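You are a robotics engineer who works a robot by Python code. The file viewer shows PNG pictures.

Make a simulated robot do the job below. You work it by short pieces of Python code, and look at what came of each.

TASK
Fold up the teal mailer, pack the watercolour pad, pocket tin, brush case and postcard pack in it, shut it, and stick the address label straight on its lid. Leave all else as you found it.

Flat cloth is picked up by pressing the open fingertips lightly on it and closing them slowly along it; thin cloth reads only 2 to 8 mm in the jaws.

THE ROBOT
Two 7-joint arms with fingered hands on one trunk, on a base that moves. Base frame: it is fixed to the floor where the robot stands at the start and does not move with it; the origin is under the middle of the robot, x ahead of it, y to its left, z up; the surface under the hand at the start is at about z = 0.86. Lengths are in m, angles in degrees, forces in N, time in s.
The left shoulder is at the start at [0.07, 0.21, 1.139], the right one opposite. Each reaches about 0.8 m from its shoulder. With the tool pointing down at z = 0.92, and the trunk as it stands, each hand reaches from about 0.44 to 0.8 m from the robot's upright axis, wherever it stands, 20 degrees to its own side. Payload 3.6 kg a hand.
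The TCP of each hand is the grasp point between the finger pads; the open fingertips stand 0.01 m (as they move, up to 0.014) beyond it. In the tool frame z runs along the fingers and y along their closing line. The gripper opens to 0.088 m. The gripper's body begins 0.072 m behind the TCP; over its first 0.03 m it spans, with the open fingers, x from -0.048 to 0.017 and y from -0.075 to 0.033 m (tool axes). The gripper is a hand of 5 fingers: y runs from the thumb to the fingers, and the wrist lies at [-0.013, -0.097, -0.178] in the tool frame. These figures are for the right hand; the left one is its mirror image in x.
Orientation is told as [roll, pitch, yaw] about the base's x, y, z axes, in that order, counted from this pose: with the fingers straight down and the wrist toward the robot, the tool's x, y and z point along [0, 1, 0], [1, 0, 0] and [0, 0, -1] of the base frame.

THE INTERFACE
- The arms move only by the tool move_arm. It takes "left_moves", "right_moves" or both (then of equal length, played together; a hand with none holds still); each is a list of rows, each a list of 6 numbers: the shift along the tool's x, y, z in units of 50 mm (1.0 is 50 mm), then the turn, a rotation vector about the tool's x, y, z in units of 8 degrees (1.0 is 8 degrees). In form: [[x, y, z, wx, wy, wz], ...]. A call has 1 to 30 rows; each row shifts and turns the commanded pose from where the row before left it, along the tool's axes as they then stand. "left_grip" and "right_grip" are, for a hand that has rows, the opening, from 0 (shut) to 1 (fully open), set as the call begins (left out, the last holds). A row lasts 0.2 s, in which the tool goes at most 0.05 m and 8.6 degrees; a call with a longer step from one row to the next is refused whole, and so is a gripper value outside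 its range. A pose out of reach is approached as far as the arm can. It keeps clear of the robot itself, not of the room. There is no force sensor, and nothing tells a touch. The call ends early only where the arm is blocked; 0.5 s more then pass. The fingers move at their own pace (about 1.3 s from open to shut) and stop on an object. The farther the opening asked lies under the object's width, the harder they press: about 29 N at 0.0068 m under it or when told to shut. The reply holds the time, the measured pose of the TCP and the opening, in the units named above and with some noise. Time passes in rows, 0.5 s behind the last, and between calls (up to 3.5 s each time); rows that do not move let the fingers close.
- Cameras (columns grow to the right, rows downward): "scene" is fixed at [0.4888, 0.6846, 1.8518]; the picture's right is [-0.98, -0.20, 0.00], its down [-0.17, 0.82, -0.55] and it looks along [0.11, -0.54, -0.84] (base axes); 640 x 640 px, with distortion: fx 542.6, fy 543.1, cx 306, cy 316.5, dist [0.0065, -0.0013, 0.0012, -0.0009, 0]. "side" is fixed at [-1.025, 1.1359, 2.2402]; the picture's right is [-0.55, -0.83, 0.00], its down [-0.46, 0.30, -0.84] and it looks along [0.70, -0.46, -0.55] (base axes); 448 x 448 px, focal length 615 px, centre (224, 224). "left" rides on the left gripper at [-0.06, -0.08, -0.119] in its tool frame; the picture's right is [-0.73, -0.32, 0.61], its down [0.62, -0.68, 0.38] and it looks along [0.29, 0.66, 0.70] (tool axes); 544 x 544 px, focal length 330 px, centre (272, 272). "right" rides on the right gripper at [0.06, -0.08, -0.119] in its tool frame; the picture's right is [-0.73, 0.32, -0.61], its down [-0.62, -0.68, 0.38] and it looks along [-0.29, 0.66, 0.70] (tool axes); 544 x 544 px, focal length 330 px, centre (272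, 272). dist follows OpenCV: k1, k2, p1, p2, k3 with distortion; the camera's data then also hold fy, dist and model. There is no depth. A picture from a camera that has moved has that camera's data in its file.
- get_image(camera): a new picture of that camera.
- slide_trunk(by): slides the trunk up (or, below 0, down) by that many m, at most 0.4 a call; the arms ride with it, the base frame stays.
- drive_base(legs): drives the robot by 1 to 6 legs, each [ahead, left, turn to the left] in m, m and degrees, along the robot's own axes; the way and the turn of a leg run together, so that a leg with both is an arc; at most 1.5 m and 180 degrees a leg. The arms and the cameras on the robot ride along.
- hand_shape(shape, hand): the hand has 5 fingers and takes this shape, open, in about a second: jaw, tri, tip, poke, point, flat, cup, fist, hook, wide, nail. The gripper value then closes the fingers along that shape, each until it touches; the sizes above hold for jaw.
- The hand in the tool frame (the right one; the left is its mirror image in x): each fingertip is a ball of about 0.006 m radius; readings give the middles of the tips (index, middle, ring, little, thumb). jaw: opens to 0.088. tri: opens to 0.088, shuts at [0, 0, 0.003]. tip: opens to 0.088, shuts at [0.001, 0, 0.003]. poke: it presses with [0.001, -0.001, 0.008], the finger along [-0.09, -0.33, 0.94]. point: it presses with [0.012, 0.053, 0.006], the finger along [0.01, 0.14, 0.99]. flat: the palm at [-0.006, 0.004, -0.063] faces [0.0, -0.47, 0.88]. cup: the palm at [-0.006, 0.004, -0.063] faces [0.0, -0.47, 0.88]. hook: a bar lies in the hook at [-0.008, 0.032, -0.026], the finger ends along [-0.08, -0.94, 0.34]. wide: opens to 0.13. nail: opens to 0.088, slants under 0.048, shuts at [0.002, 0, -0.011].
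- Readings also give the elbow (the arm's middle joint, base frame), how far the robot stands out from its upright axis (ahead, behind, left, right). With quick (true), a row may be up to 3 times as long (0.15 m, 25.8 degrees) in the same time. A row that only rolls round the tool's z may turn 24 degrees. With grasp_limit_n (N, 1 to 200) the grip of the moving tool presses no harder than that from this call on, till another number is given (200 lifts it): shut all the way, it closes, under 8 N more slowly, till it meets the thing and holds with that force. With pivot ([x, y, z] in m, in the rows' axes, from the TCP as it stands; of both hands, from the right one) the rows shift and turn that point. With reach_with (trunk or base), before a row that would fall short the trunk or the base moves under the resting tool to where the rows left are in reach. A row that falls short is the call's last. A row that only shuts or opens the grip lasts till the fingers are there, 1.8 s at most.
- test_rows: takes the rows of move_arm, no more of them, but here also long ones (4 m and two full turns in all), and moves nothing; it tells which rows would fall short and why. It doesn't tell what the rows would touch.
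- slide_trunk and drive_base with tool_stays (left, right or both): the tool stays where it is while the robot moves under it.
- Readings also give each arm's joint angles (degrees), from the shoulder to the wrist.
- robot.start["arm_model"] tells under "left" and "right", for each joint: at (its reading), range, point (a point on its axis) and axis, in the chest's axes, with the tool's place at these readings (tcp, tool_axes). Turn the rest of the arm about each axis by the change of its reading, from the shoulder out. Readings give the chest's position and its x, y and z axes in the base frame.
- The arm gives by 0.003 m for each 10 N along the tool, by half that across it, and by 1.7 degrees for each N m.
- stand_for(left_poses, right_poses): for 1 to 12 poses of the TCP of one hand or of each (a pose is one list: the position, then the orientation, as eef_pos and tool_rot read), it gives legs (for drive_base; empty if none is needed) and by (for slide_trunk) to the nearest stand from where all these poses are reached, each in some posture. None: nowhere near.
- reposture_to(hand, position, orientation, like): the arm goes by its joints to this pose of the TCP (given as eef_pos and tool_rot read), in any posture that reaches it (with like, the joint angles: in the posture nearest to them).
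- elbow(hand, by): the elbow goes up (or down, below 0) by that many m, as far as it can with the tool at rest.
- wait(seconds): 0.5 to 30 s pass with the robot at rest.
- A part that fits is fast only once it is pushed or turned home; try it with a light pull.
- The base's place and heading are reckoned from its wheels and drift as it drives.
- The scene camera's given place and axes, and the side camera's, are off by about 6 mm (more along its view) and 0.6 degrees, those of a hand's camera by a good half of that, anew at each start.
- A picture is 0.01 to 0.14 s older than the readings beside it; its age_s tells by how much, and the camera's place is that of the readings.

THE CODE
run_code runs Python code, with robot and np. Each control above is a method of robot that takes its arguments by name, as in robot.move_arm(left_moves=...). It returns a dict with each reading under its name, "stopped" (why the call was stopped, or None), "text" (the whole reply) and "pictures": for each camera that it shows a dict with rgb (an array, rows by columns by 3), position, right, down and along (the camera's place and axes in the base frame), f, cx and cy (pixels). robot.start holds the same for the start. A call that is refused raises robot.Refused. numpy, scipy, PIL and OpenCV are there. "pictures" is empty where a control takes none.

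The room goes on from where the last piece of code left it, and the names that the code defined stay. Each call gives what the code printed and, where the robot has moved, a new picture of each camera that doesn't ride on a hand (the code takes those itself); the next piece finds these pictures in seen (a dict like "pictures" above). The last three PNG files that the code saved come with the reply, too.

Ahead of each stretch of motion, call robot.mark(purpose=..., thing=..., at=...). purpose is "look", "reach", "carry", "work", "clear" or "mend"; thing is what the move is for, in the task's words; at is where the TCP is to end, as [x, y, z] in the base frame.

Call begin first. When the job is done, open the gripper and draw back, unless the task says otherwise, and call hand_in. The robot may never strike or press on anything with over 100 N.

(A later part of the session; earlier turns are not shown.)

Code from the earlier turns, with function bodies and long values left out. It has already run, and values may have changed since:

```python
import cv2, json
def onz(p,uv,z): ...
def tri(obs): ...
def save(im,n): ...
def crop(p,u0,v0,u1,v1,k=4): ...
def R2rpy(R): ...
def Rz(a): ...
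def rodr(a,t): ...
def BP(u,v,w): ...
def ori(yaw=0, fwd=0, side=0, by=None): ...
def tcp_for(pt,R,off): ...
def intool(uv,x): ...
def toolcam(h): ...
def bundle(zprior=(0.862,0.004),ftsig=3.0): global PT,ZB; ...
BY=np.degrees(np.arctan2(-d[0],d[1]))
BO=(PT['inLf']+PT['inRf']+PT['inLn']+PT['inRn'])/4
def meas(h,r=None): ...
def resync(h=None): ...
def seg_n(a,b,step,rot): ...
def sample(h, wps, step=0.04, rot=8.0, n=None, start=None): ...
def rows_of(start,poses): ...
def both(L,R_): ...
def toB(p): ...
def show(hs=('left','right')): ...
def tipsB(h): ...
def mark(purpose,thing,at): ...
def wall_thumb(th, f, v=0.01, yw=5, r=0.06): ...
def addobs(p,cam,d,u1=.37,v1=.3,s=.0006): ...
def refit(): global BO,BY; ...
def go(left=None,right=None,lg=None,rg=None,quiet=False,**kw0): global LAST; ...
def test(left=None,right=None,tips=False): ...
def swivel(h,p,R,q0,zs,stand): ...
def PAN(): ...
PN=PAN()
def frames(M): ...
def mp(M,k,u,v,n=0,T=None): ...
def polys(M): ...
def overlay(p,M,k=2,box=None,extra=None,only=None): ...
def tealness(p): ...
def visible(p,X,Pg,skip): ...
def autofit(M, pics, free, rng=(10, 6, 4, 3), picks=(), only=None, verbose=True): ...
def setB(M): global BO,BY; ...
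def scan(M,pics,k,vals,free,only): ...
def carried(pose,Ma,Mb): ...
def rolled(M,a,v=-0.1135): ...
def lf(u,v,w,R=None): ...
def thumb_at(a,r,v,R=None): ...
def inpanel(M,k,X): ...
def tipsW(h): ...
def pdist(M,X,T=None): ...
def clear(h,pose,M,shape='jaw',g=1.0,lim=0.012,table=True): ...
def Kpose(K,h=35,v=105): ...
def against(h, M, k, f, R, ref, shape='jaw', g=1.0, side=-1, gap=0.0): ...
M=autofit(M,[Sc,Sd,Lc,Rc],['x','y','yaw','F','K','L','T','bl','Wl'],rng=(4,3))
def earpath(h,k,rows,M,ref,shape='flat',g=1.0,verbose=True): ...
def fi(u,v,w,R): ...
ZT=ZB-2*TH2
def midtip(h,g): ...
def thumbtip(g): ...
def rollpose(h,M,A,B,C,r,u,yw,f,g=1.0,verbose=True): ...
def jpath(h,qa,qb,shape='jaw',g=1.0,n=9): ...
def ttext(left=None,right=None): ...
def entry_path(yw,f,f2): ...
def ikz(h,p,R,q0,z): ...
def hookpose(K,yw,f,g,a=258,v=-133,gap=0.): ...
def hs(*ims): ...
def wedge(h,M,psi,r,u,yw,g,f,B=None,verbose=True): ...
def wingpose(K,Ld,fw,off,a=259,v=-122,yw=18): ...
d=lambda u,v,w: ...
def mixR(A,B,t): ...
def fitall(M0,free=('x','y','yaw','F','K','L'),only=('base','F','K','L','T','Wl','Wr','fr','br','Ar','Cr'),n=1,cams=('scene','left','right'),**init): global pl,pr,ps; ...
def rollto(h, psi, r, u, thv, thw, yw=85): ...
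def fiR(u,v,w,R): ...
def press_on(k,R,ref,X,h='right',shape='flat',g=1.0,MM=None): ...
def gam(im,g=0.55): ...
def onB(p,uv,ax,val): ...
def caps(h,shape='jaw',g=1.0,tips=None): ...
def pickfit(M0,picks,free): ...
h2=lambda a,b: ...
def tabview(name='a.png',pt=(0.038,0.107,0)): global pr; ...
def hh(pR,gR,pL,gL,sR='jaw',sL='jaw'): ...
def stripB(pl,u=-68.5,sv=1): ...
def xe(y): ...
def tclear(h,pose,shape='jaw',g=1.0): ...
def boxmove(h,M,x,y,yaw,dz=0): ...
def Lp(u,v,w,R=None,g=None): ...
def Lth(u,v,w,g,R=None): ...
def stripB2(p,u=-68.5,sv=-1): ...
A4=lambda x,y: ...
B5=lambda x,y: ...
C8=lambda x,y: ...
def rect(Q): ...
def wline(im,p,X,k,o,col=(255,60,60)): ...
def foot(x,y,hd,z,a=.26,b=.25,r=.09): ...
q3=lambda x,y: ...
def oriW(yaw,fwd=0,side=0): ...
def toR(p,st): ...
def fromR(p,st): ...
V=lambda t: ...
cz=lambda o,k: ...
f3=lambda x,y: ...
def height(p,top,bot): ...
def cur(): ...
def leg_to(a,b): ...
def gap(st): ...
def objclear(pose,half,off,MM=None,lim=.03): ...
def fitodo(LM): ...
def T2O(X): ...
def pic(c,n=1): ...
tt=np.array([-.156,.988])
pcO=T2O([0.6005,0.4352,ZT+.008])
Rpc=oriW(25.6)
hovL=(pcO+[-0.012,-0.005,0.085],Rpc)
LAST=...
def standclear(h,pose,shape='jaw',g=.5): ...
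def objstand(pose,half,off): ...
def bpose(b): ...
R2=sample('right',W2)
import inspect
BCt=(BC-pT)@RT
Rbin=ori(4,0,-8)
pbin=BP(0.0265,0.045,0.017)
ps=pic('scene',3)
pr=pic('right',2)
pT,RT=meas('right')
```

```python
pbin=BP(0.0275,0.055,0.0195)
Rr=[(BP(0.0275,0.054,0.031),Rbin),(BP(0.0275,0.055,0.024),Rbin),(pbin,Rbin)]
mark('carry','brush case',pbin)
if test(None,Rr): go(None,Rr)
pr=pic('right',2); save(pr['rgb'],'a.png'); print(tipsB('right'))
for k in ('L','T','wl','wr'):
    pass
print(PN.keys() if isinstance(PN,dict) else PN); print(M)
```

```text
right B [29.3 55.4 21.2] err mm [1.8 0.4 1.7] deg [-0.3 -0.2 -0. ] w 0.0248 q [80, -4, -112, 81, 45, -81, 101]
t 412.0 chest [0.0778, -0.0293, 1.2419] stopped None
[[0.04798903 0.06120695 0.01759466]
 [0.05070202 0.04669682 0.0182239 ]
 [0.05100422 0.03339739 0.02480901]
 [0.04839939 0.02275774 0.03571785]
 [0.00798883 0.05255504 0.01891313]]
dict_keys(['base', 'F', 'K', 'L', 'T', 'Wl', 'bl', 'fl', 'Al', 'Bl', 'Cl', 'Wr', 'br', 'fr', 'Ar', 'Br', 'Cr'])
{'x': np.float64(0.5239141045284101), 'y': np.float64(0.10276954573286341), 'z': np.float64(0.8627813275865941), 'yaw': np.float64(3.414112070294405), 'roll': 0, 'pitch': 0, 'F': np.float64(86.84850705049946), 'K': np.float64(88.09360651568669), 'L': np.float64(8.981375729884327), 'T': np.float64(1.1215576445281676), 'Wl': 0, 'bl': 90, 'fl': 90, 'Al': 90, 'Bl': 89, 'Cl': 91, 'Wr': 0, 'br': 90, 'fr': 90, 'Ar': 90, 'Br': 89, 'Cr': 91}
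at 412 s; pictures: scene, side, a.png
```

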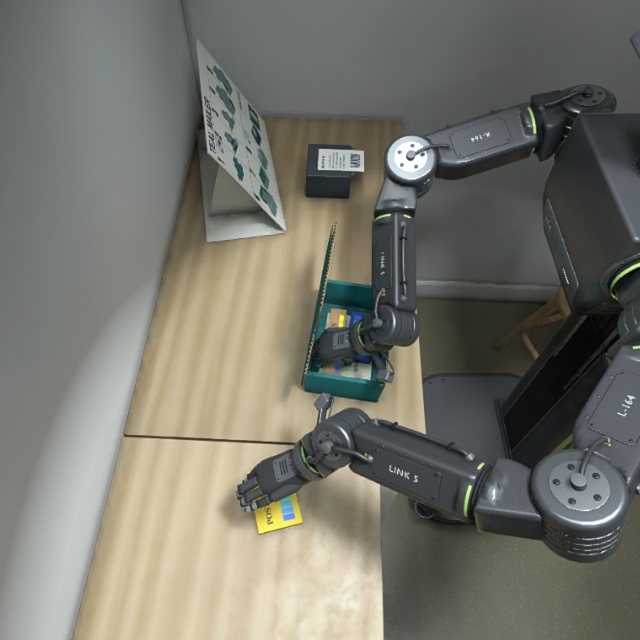

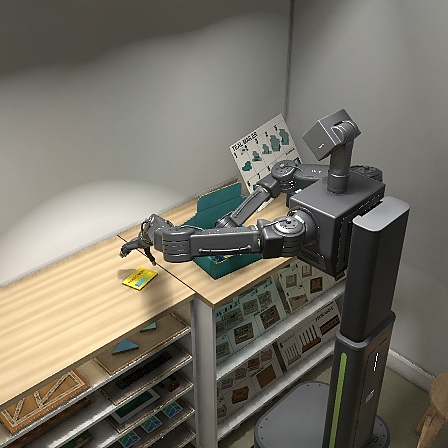

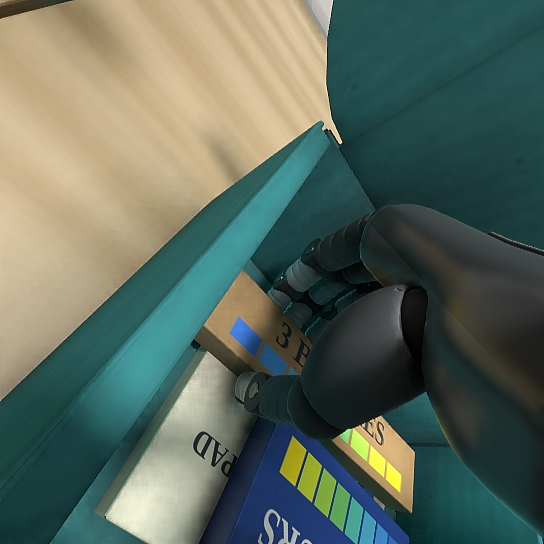

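```python
for k in ('L','T','Wl','Wr','F'): print(k,PN[k][:3],np.round(np.array(PN[k][3]),1).tolist())
print(R2rpy(Rpc),hovL,pcO)
print(np.round(tipsW('left'),4))
pl=pic('left',3); ps=pic('scene',4)
save(cv2.resize(pl['rgb'],None,fx=2,fy=2,interpolation=cv2.INTER_CUBIC),'a.png')
save(crop(ps,230,470,320,550,10),'b.png')
import linecache
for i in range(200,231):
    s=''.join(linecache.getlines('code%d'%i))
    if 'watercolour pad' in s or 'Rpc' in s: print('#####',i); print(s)
```

```text
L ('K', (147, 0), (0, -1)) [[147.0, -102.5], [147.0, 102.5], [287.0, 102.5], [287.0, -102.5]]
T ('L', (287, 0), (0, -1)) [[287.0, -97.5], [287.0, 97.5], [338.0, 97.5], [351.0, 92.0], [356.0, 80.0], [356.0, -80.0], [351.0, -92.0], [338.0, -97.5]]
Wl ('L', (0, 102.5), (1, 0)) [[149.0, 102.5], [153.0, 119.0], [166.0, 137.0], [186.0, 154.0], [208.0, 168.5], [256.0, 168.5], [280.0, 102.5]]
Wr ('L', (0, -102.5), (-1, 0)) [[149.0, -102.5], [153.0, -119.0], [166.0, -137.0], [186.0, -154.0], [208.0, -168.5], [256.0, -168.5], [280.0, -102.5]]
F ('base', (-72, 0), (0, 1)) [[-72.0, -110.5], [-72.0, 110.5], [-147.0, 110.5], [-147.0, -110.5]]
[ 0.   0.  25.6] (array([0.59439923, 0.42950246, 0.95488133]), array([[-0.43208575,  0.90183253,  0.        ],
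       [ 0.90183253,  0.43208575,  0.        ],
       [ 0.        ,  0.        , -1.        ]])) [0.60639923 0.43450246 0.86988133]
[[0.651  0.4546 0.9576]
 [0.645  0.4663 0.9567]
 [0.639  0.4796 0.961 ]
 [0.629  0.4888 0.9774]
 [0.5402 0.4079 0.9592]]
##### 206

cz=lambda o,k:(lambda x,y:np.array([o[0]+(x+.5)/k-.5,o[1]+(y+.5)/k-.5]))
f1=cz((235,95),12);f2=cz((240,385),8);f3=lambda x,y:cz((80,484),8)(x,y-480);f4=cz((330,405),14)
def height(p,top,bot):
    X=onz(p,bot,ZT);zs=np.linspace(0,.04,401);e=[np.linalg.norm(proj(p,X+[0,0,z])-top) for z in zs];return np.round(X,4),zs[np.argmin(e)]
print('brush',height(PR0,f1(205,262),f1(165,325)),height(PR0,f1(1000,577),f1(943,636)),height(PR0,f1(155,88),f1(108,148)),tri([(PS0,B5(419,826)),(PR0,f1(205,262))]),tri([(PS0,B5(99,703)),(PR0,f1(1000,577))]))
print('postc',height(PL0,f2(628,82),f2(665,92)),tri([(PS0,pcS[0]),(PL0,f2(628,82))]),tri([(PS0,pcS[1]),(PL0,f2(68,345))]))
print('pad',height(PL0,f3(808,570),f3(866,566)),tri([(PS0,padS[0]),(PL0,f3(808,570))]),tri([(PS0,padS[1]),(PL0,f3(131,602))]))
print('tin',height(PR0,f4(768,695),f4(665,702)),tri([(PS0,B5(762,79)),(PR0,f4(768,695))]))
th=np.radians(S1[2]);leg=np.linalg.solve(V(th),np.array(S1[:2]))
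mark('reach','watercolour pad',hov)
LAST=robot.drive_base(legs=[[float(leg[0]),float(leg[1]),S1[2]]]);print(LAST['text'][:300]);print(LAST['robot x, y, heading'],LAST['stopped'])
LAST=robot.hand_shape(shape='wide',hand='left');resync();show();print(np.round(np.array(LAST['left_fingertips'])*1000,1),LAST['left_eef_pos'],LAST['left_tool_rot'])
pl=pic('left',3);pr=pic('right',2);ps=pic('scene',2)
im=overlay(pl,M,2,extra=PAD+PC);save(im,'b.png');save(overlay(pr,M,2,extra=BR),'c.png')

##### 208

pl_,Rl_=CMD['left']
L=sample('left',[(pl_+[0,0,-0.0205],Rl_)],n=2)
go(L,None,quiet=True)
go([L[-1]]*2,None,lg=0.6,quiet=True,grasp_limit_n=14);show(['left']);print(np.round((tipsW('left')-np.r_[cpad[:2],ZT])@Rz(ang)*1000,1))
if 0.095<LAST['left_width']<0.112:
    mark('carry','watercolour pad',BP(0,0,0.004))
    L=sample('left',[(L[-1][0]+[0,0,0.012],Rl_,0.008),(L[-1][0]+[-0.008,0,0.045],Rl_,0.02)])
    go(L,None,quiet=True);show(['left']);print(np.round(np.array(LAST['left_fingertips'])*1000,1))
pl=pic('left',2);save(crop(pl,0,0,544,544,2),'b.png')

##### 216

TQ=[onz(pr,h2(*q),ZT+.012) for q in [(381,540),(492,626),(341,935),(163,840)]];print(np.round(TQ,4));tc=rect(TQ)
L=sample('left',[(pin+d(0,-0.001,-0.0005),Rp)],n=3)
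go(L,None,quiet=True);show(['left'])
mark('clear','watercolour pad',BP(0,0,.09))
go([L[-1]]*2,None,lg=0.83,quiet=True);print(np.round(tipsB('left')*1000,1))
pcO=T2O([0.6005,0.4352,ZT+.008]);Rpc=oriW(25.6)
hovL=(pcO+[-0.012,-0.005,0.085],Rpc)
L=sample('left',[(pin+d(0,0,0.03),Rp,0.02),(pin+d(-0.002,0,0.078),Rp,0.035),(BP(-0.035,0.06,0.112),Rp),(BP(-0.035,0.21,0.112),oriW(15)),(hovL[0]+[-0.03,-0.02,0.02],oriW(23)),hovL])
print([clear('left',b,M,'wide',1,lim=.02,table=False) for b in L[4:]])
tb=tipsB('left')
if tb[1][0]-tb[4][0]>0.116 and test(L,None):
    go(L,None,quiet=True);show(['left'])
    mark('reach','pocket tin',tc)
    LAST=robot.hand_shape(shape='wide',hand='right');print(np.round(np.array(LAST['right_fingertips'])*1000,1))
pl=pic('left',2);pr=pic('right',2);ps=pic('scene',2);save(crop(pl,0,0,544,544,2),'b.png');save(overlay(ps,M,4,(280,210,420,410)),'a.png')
at 412 s; pictures: a.png, b.png
```

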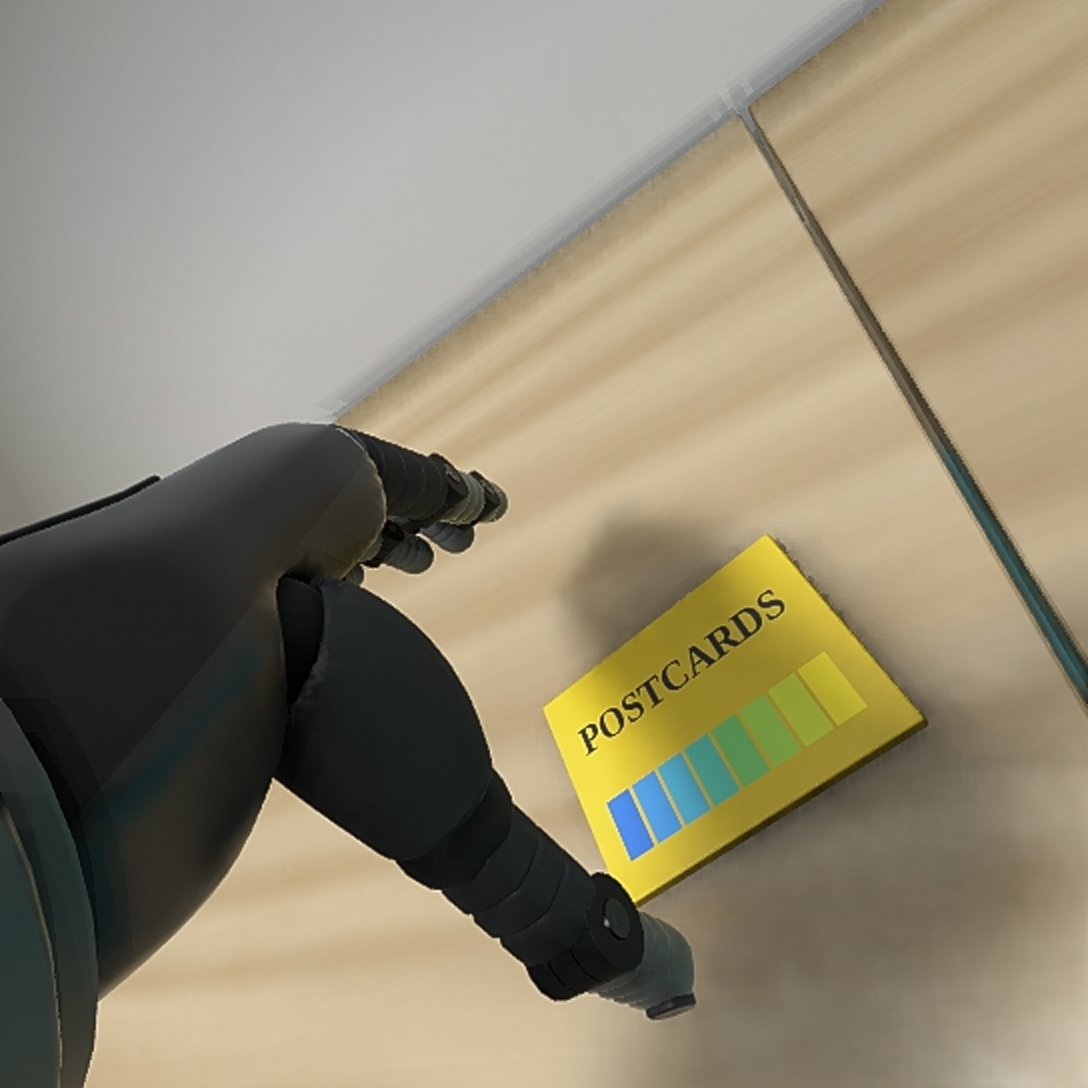

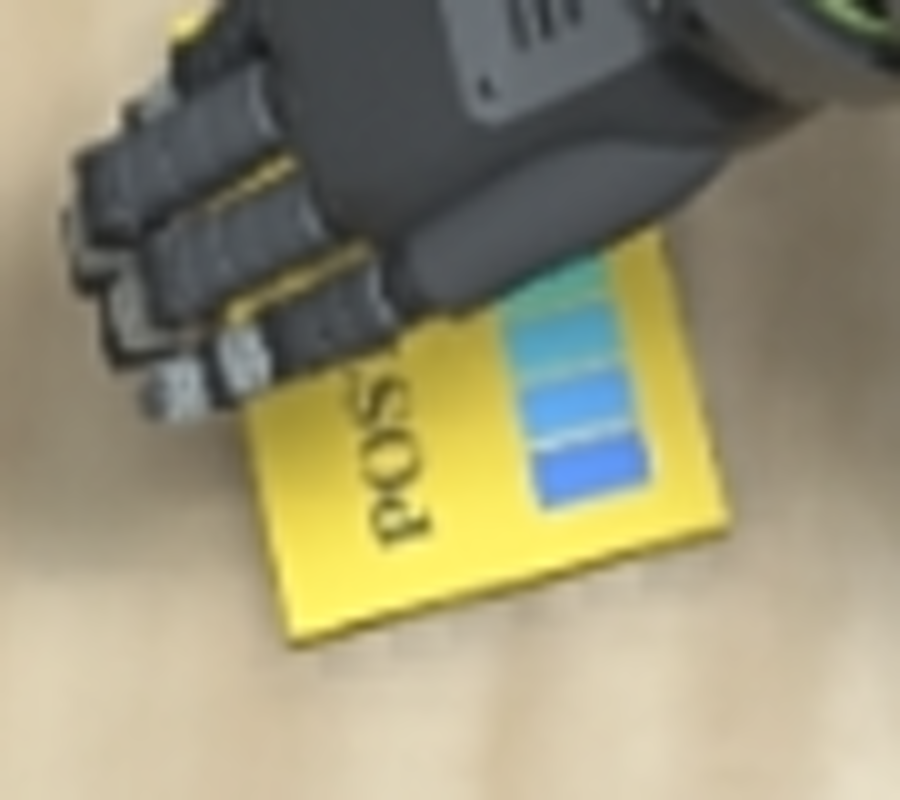

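```python
fS=cz((230,470),10)
for s,l in [((289,640),(542,711)),((727,521),(636,902))]:
    print(tri([(ps,fS(*s)),(pl,h2(*l))]))
for zt in (ZT+.006,ZT+.0075,ZT+.010):
    Q=[onz(pl,h2(*q),zt) for q in [(765,535),(542,711),(636,902),(925,721)]]
    print(zt,np.round(Q,4).tolist()); rect(Q)
print(height(pl,h2(925,721),h2(917,726)))
save(crop(pl,420,330,480,390,12),'a.png')
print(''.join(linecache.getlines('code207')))
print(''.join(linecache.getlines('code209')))
```

```text
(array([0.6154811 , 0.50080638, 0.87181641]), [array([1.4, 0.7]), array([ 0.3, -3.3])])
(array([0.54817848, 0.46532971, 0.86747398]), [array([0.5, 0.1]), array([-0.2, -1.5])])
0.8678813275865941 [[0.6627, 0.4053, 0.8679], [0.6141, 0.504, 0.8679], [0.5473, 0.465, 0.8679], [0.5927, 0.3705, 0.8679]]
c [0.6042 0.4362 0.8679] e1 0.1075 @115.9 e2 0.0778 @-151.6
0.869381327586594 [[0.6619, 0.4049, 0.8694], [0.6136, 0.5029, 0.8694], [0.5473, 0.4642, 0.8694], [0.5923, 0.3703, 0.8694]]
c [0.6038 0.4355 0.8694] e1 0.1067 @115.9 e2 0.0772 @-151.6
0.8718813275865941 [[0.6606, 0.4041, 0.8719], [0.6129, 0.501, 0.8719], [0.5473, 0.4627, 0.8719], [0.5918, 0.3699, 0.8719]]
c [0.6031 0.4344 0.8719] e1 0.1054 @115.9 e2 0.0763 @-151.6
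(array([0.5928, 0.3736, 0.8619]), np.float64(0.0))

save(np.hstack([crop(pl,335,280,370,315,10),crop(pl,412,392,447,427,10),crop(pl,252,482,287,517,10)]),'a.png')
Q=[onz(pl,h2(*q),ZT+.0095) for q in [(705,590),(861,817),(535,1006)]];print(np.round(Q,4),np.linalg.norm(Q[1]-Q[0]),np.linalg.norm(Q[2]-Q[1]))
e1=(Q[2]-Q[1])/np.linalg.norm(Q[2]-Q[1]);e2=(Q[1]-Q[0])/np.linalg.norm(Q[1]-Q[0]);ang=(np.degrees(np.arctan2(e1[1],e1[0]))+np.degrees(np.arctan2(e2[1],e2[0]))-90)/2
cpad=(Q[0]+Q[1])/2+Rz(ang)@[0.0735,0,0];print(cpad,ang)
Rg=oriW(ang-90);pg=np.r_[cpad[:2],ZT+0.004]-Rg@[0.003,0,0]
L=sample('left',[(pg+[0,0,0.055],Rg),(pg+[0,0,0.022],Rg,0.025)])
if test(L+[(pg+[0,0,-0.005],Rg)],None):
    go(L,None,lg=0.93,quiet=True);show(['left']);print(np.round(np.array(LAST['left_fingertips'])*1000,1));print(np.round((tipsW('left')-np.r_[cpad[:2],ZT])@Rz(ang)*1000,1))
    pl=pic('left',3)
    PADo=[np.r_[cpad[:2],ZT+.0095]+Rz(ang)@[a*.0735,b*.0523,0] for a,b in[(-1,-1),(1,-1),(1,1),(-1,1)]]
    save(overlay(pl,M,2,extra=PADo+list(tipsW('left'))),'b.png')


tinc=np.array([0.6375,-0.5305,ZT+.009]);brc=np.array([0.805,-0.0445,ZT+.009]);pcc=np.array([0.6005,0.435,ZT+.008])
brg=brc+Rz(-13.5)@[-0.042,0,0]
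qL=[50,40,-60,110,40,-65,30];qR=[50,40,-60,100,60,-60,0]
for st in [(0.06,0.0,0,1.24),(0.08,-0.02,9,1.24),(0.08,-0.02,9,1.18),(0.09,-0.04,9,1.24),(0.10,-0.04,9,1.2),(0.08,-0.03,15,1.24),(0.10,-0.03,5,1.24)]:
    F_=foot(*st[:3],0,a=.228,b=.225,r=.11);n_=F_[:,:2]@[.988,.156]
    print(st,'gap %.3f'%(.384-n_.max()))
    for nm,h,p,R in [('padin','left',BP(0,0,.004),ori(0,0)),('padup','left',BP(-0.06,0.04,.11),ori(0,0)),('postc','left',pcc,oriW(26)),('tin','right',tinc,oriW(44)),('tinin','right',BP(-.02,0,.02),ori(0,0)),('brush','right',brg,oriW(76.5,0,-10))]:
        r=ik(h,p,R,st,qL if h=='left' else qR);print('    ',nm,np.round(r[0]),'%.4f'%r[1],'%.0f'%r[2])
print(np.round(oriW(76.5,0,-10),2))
at 412 s; pictures: a.png
```

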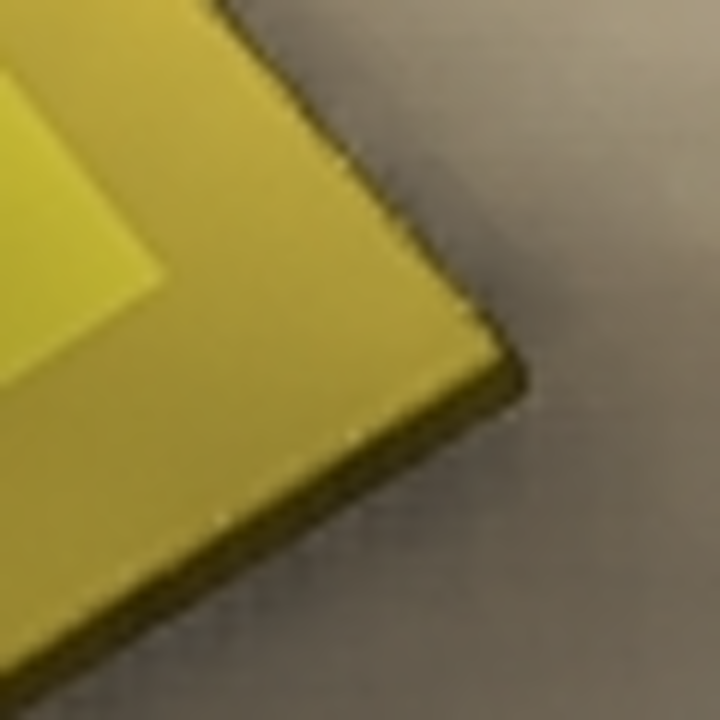

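```python
pcO=np.array([0.6038,0.4353,ZT]);Rpc=oriW(26.5)
pgc=pcO+[0,0,0.009]-Rpc@[0.002,0,0]
Rr=sample('right',[(BP(0.024,0.054,0.045),Rbin,0.02),(BP(0.010,0.048,0.088),ori(5,0,-8),0.035),(BP(-0.018,0.025,0.112),ori(10,0,-6)),(BP(-0.039,-0.046,0.122),ori(22,4,-3)),(BP(-0.037,-0.123,0.130),ori(36,10,0)),(BP(-0.005,-0.195,0.145),ori(52,20,0))])
print(len(Rr),[clear('right',r,M,'jaw',0.5,0.012) for r in Rr])
Ll=sample('left',[(pgc+[0,0,0.05],Rpc),(pgc+[0,0,0.02],Rpc)],n=5)
if test(Ll,Rr):
    mark('clear','brush case',Rr[-1][0])
    go(None,[(pbin+d(-0.001,0,0),Rbin)]*2,rg=0.27,quiet=True);print(np.round(tipsB('right')*1000,1))
    tb=tipsB('right')
    if tb[1][0]-tb[4][0]>0.048:
        go(None,Rr[:4],quiet=True)
        mark('reach','postcard pack',pgc)
        go(Ll,Rr[4:],lg=0.68)
        print(np.round((tipsW('left')-pcO)@Rz(26.5)*1000,1))
pl=pic('left',3);ps=pic('scene',3)
PCo=[pcO+[0,0,.0075]+Rz(26.5)@[a*.0386,b*.0535,0] for a,b in[(-1,-1),(1,-1),(1,1),(-1,1)]]
save(overlay(pl,M,2,extra=PCo+list(tipsW('left'))),'a.png');save(overlay(ps,M,5,(270,210,430,420)),'b.png')
```

```text
10 ['K:middleP 9, L:ringP 8', '', '', '', '', '', '', '', '', '']
[[50.  59.7 16.1]
 [53.  47.8 17.5]
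 [53.7 33.9 22.7]
 [52.6 22.8 34.6]
 [ 3.1 52.3 17.3]]
left B [100.1 327.4  28.5] err mm [-0.3  2.   1.3] deg [-0.1  0.3 -0.2] w 0.0817 q [86, 51, -116, 81, 52, -40, 71]
right B [  -4.8 -195.7  143.3] err mm [ 0.2 -0.7 -1.7] deg [-0.2  0.2 -0.1] w 0.0351 q [111, 72, -136, 136, 21, -21, 64]
t 417.1 chest [0.0783, -0.0298, 1.2399] stopped None
[[ 46.8  -4.9  27.3]
 [ 50.4   9.2  26.2]
 [ 51.8  22.8  30.8]
 [ 49.5  36.   46.4]
 [-50.4   0.4  29.6]]
at 418 s; pictures: scene, side, a.png, b.png
```

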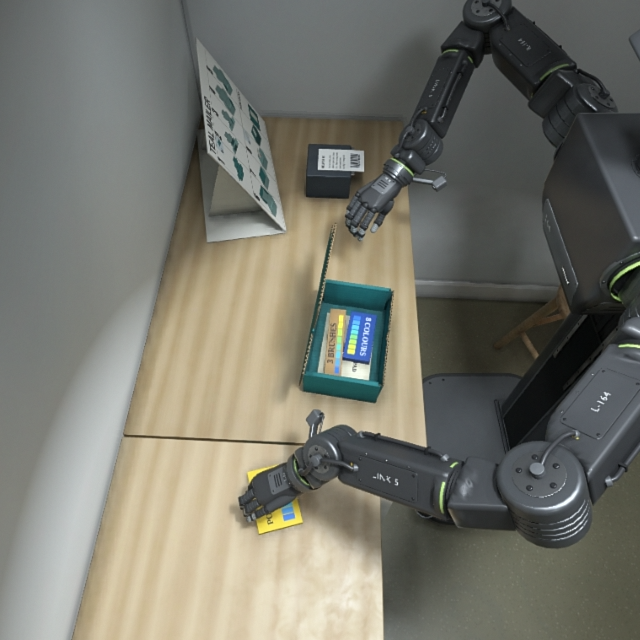

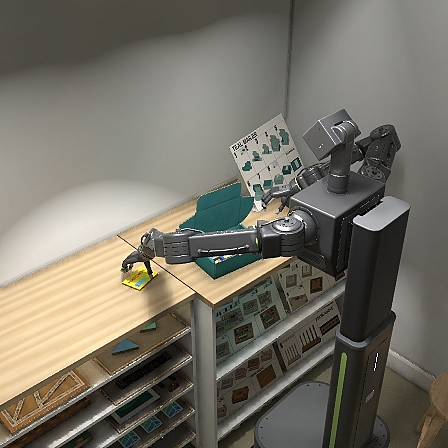

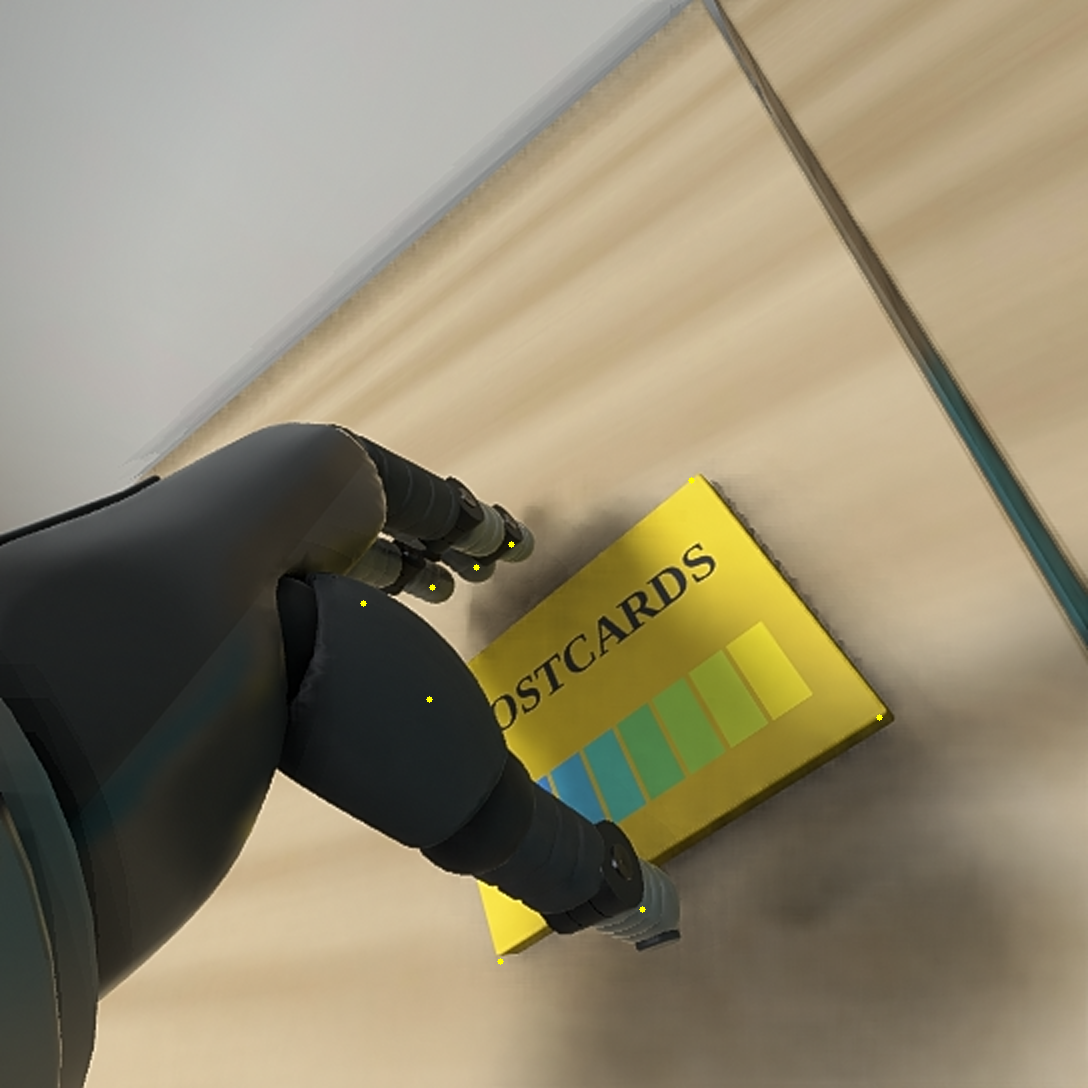

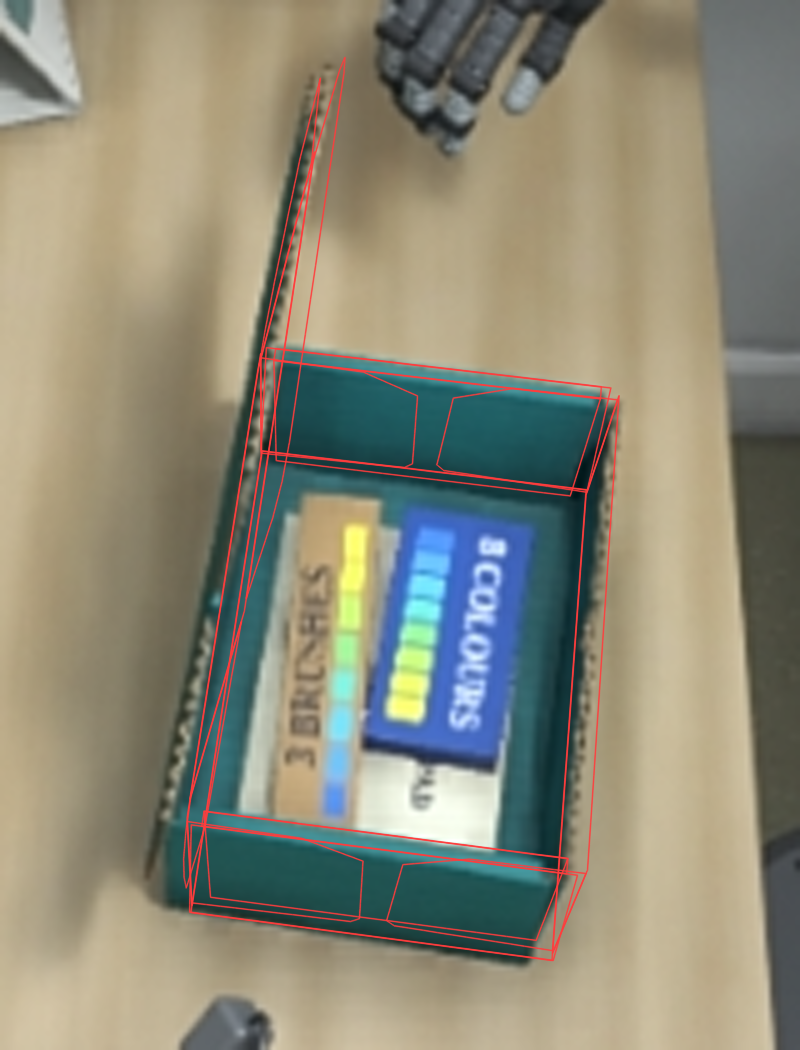

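```python
Rpc=oriW(26.5,1.6);pgc=pcO+[0.002,0.0,0.0073]-Rpc@[0.002,0,0]
Ll=sample('left',[(pgc,Rpc)],n=2)
mark('reach','postcard pack',pgc)
go(Ll,None,quiet=True);show(['left']);print(np.round((tipsW('left')-pcO)@Rz(26.5)*1000,1))
go([Ll[-1]]*2,None,lg=0.42,quiet=True,grasp_limit_n=12);show(['left']);print(np.round((tipsW('left')-pcO)@Rz(26.5)*1000,1))
pl=pic('left',2);save(overlay(pl,M,2,extra=PCo+list(tipsW('left'))),'a.png')
```

```text
left B [102.6 328.    5.7] err mm [0.3 2.8 0.2] deg [-0.   0.1  0. ] w 0.0817 q [82, 50, -115, 78, 46, -37, 75]
t 420.3 chest [0.0782, -0.0299, 1.2399] stopped None
[[ 51.8  -5.3   5.4]
 [ 53.1   9.    4.9]
 [ 54.3  22.6   9.6]
 [ 51.5  35.8  25.1]
 [-47.7  -0.1   5.2]]
left B [102.6 328.    5.9] err mm [0.3 2.8 0.4] deg [-0.1  0.3 -0.1] w 0.0726 q [82, 50, -115, 78, 46, -37, 75]
t 421.8 chest [0.0782, -0.0299, 1.2399] stopped None
[[ 47.8  -5.7   4. ]
 [ 47.3   9.8   5. ]
 [ 47.5  22.2   8.6]
 [ 42.8  35.4  20.3]
 [-37.6   0.1   5. ]]
at 422 s; pictures: scene, side, a.png
```

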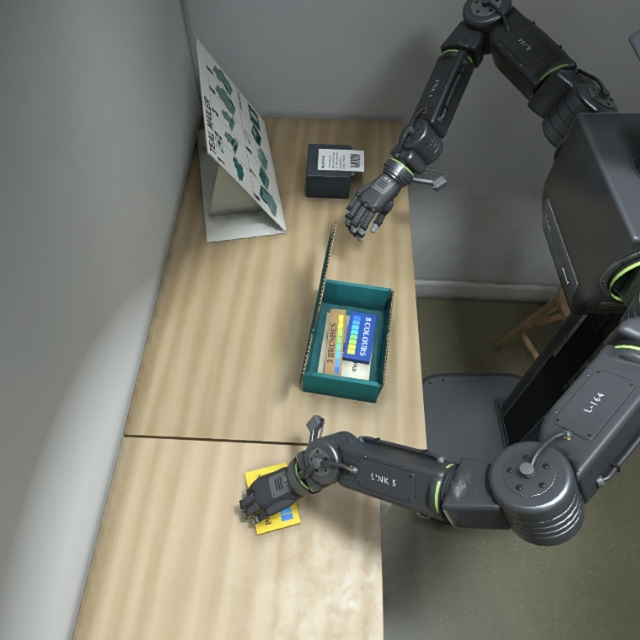

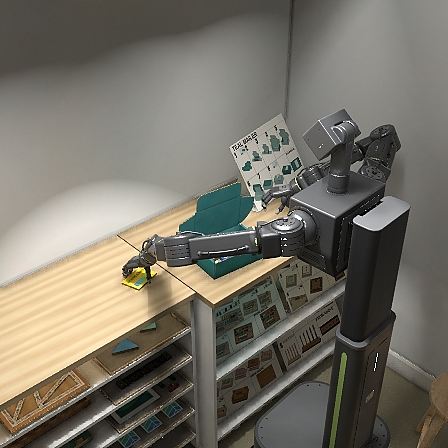

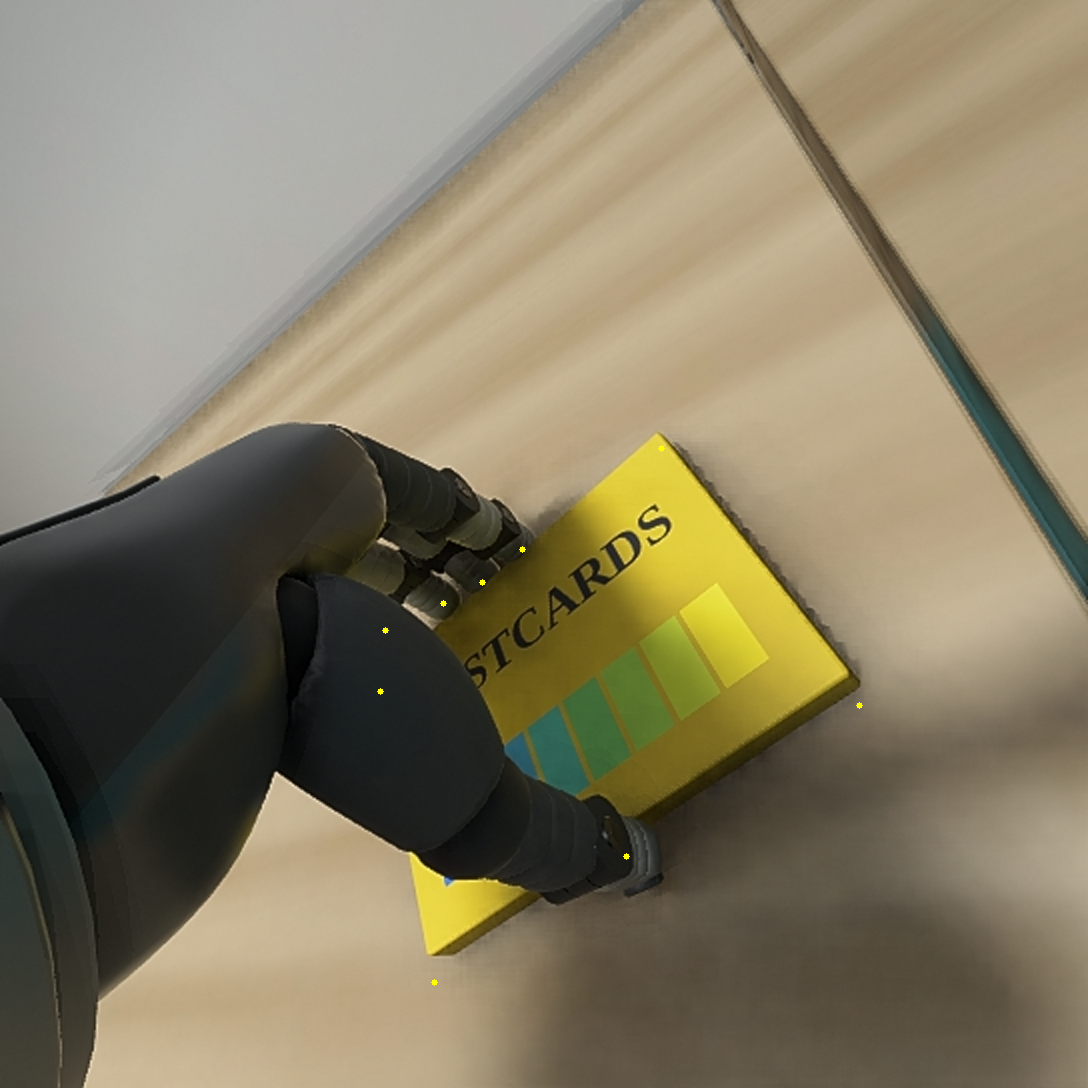

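```python
ps=pic('scene',6);pr=pic('right',3);pd=pic('side',4)
M1=dict(M);M1['x']+=0.005;M1['yaw']-=1.5
M1=autofit(M1,[ps,pr],['x','y','yaw','L','T'],rng=(6,4,3))
save(overlay(ps,M1,5,(270,210,430,420)),'a.png');save(overlay(pr,M1,2),'b.png');save(cv2.resize(pd['rgb'],None,fx=2.4,fy=2.4,interpolation=cv2.INTER_CUBIC),'c.png')
```

```text
{'x': np.float64(0.5266), 'y': np.float64(0.1039), 'yaw': np.float64(1.2), 'L': np.float64(8.4), 'T': np.float64(-1.9)} n {'base': 64, 'F': 75, 'K': 25, 'L': 13, 'T': 16, 'Wl': 28, 'bl': 9, 'fl': 21, 'Al': 61, 'Bl': 23, 'Cl': 32, 'Wr': 16, 'br': 1, 'fr': 9, 'Ar': 45, 'Br': 24, 'Cr': 37} med 0.87
at 422 s; pictures: a.png, b.png, c.png
```

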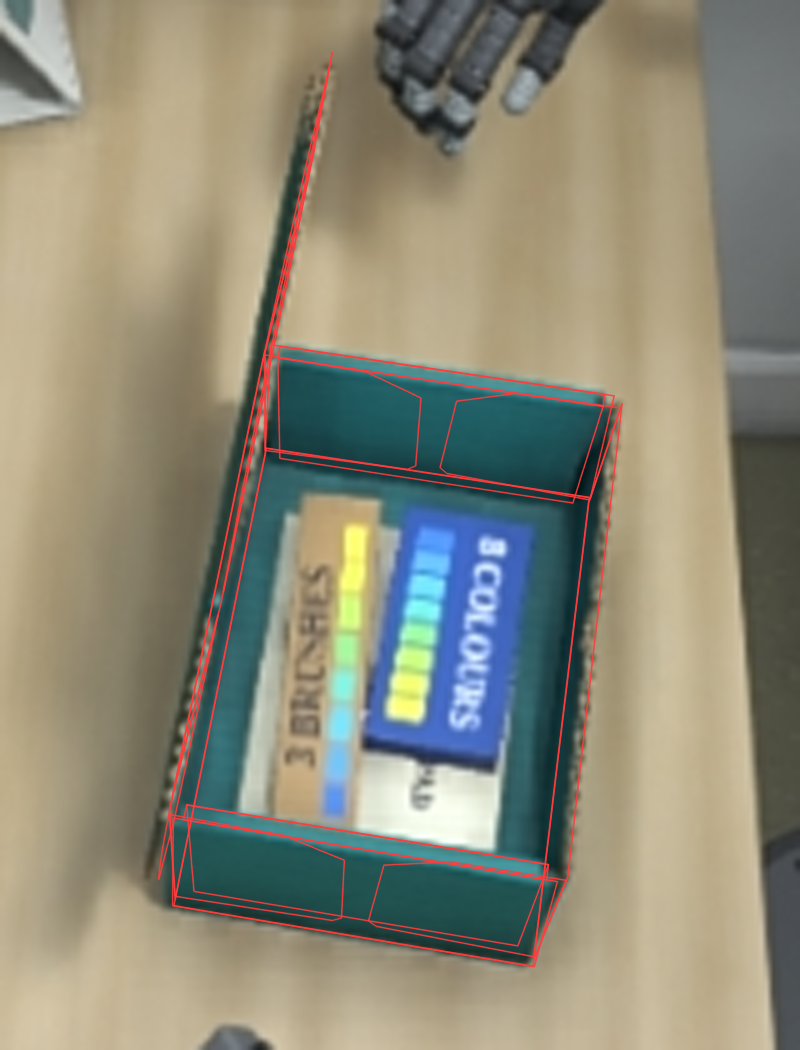

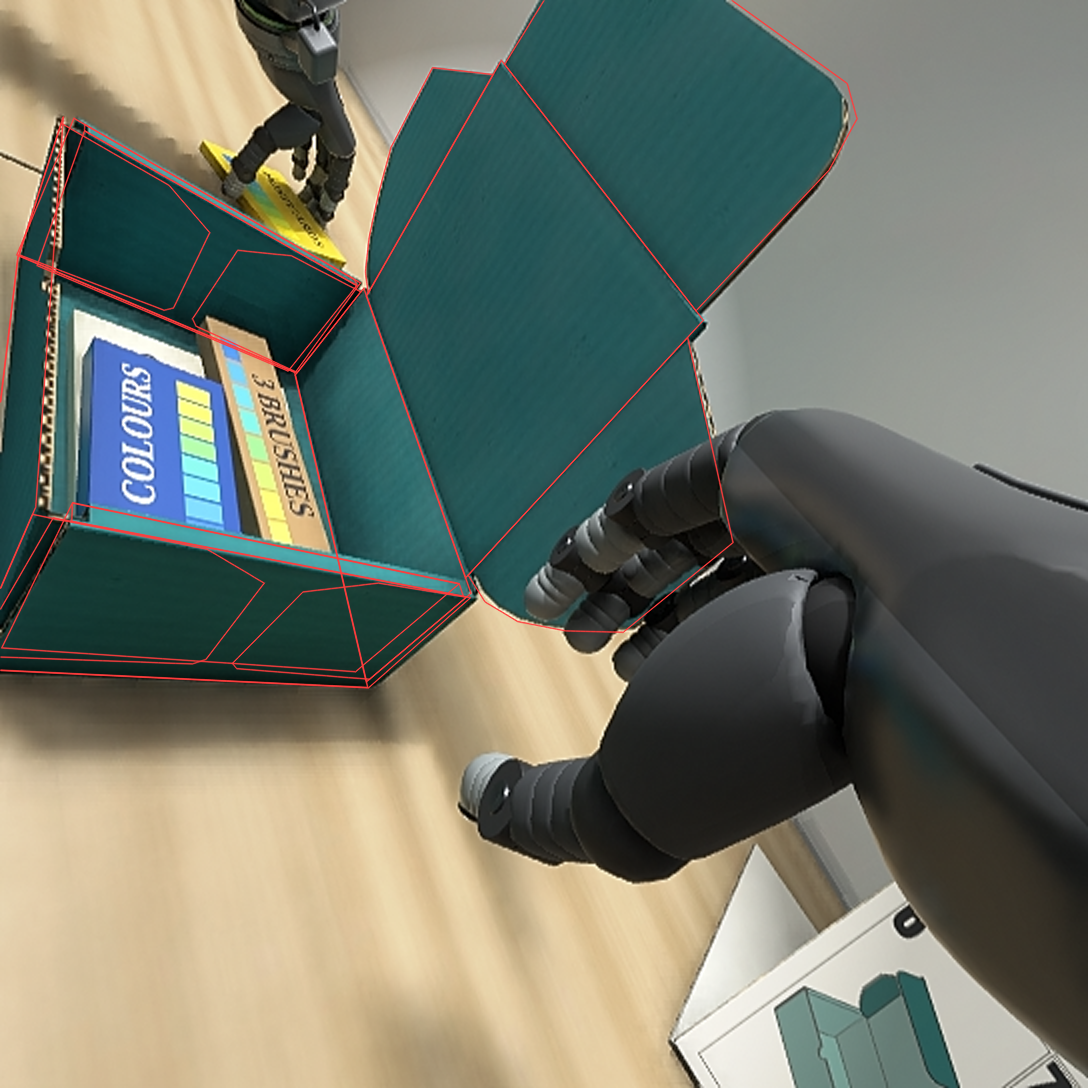

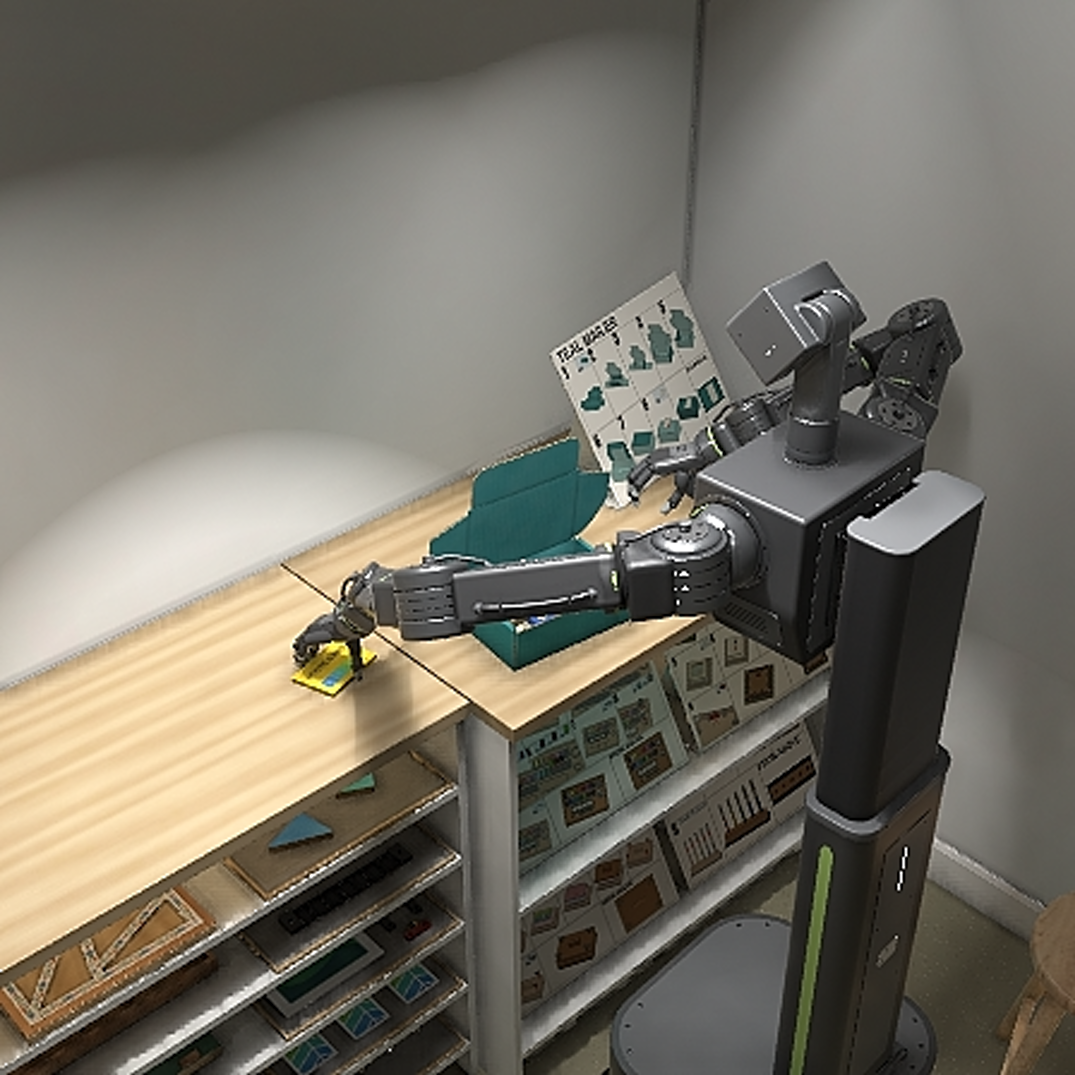

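```python
M=M1;M['T']=0;setB(M);print(BO,BY,LAST['right_elbow'],np.array(LAST['right_elbow'])@tt if len(tt)==3 else np.array(LAST['right_elbow'])[:2]@tt,LAST['stands out'],cur())
print('stool foot',onz(ps,(497,346),0),onz(ps,(533,355),0.0),'seat',onz(pd,(1030/2.4,930/2.4),0.45),onz(pd,(1000/2.4,1068/2.4),0.0))
```

```text
[0.52662822 0.10393185 0.86368133] 1.1907900118200032 [0.3612, -0.4758, 1.2626] -0.5264376 [0.679, 0.267, 0.499, 0.569] (0.0779, -0.0314, 12.5)
stool foot [-0.02926163 -0.52995091  0.        ] [-1.67636613e-01 -5.17363129e-01 -2.22044605e-16] seat [-0.1117802  -0.36947554  0.45      ] [-0.06913379 -0.45621521  0.        ]
at 422 s; pictures: none, as the robot has not moved
```

```python
def Mw(L=None,W=None,T=None,MM=None):
    m_=dict(MM or M)
    if L is not None: m_['L']=L
    if W is not None: m_['Wl']=m_['Wr']=W
    if T is not None: m_['T']=T
    return m_
def wpose(h,L,W,yaw,fwd=45,r=95,s=None,side=0,g=0.05,MM=None):
    sg=1 if h=='left' else -1
    R=ori(-sg*yaw,fwd,side*(-sg))
    if s is None: s=66-22*np.cos(np.radians(max(0,90-yaw-W)))
    ref=np.array([-sg*.005,.008,.003])
    return against(h,Mw(L,W,MM=MM),'Wl' if h=='left' else 'Wr',(147+r,sg*(102.5+s)),R,ref,'jaw',g)
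for L,W,yaw in [(8.4,0,48),(8.4,20,48),(8.4,40,50),(8.4,60,56),(8.4,80,62),(12,98,66),(30,98,66),(50,98,66)]:
    p_=wpose('right',L,W,yaw);print(L,W,np.round(toB(p_[0])*1000),against.info,clear('right',p_,Mw(L,W),'jaw',0.05,0.01))
def tpose(L,T,yaw,fwd,s=48,v=-10,g=1.0,MM=None,side=0):
    return against('right',Mw(L,88,T,MM),'T',(287+s,v),ori(yaw,fwd,side),thumbtip(g),'jaw',g)
for L,T,fwd in [(50,0,-5),(50,30,0),(50,60,10),(50,90,25),(52,115,38),(60,115,42),(67,108,42)]:
    p_=tpose(L,T,10,fwd);print(L,T,np.round(toB(p_[0])*1000),against.info,clear('right',p_,Mw(L,88,T),'jaw',1,0.02))
```

```text
8.4 0 [  83. -161.  167.] (np.str_('thumb'), [237.0, -175.0, -5.0]) Wr:thumb -0
8.4 20 [  58. -159.  164.] (np.str_('thumb'), [235.0, -170.0, -7.0]) Wr:thumb -0
8.4 40 [  40. -150.  162.] (np.str_('index'), [242.0, -146.0, -7.0]) Wr:index -0
8.4 60 [  29. -140.  161.] (np.str_('index'), [242.0, -146.0, -7.0]) Wr:index -0
8.4 80 [  23. -126.  160.] (np.str_('index'), [242.0, -146.0, -7.0]) Wr:index -0
12 98 [  15. -112.  156.] (np.str_('index'), [242.0, -146.0, -7.0]) Wr:index -0
30 98 [  -8. -112.  133.] (np.str_('index'), [242.0, -146.0, -7.0]) Wr:index -0
50 98 [ -25. -112.  101.] (np.str_('index'), [242.0, -146.0, -7.0]) Wr:index -0
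50 0 [-12.  -1. 201.] (np.str_('thumb'), [335.0, -10.0, -7.0]) T:thumb -0
50 30 [-26.  -1. 185.] (np.str_('thumb'), [335.0, -10.0, -7.0]) T:thumb -0
50 60 [-29.  -1. 169.] (np.str_('thumb'), [335.0, -10.0, -7.0]) T:thumb -0
50 90 [-23.  -2. 159.] (np.str_('thumb'), [335.0, -10.0, -7.0]) T:thumb -0
52 115 [-14.  -3. 151.] (np.str_('thumb'), [335.0, -10.0, -7.0]) T:thumb -0
60 115 [-21.  -4. 135.] (np.str_('thumb'), [335.0, -10.0, -7.0]) T:thumb -0
67 108 [-29.  -4. 120.] (np.str_('thumb'), [335.0, -10.0, -7.0]) F:thumb 9, T:thumb -0
at 422 s; pictures: none, as the robot has not moved
```

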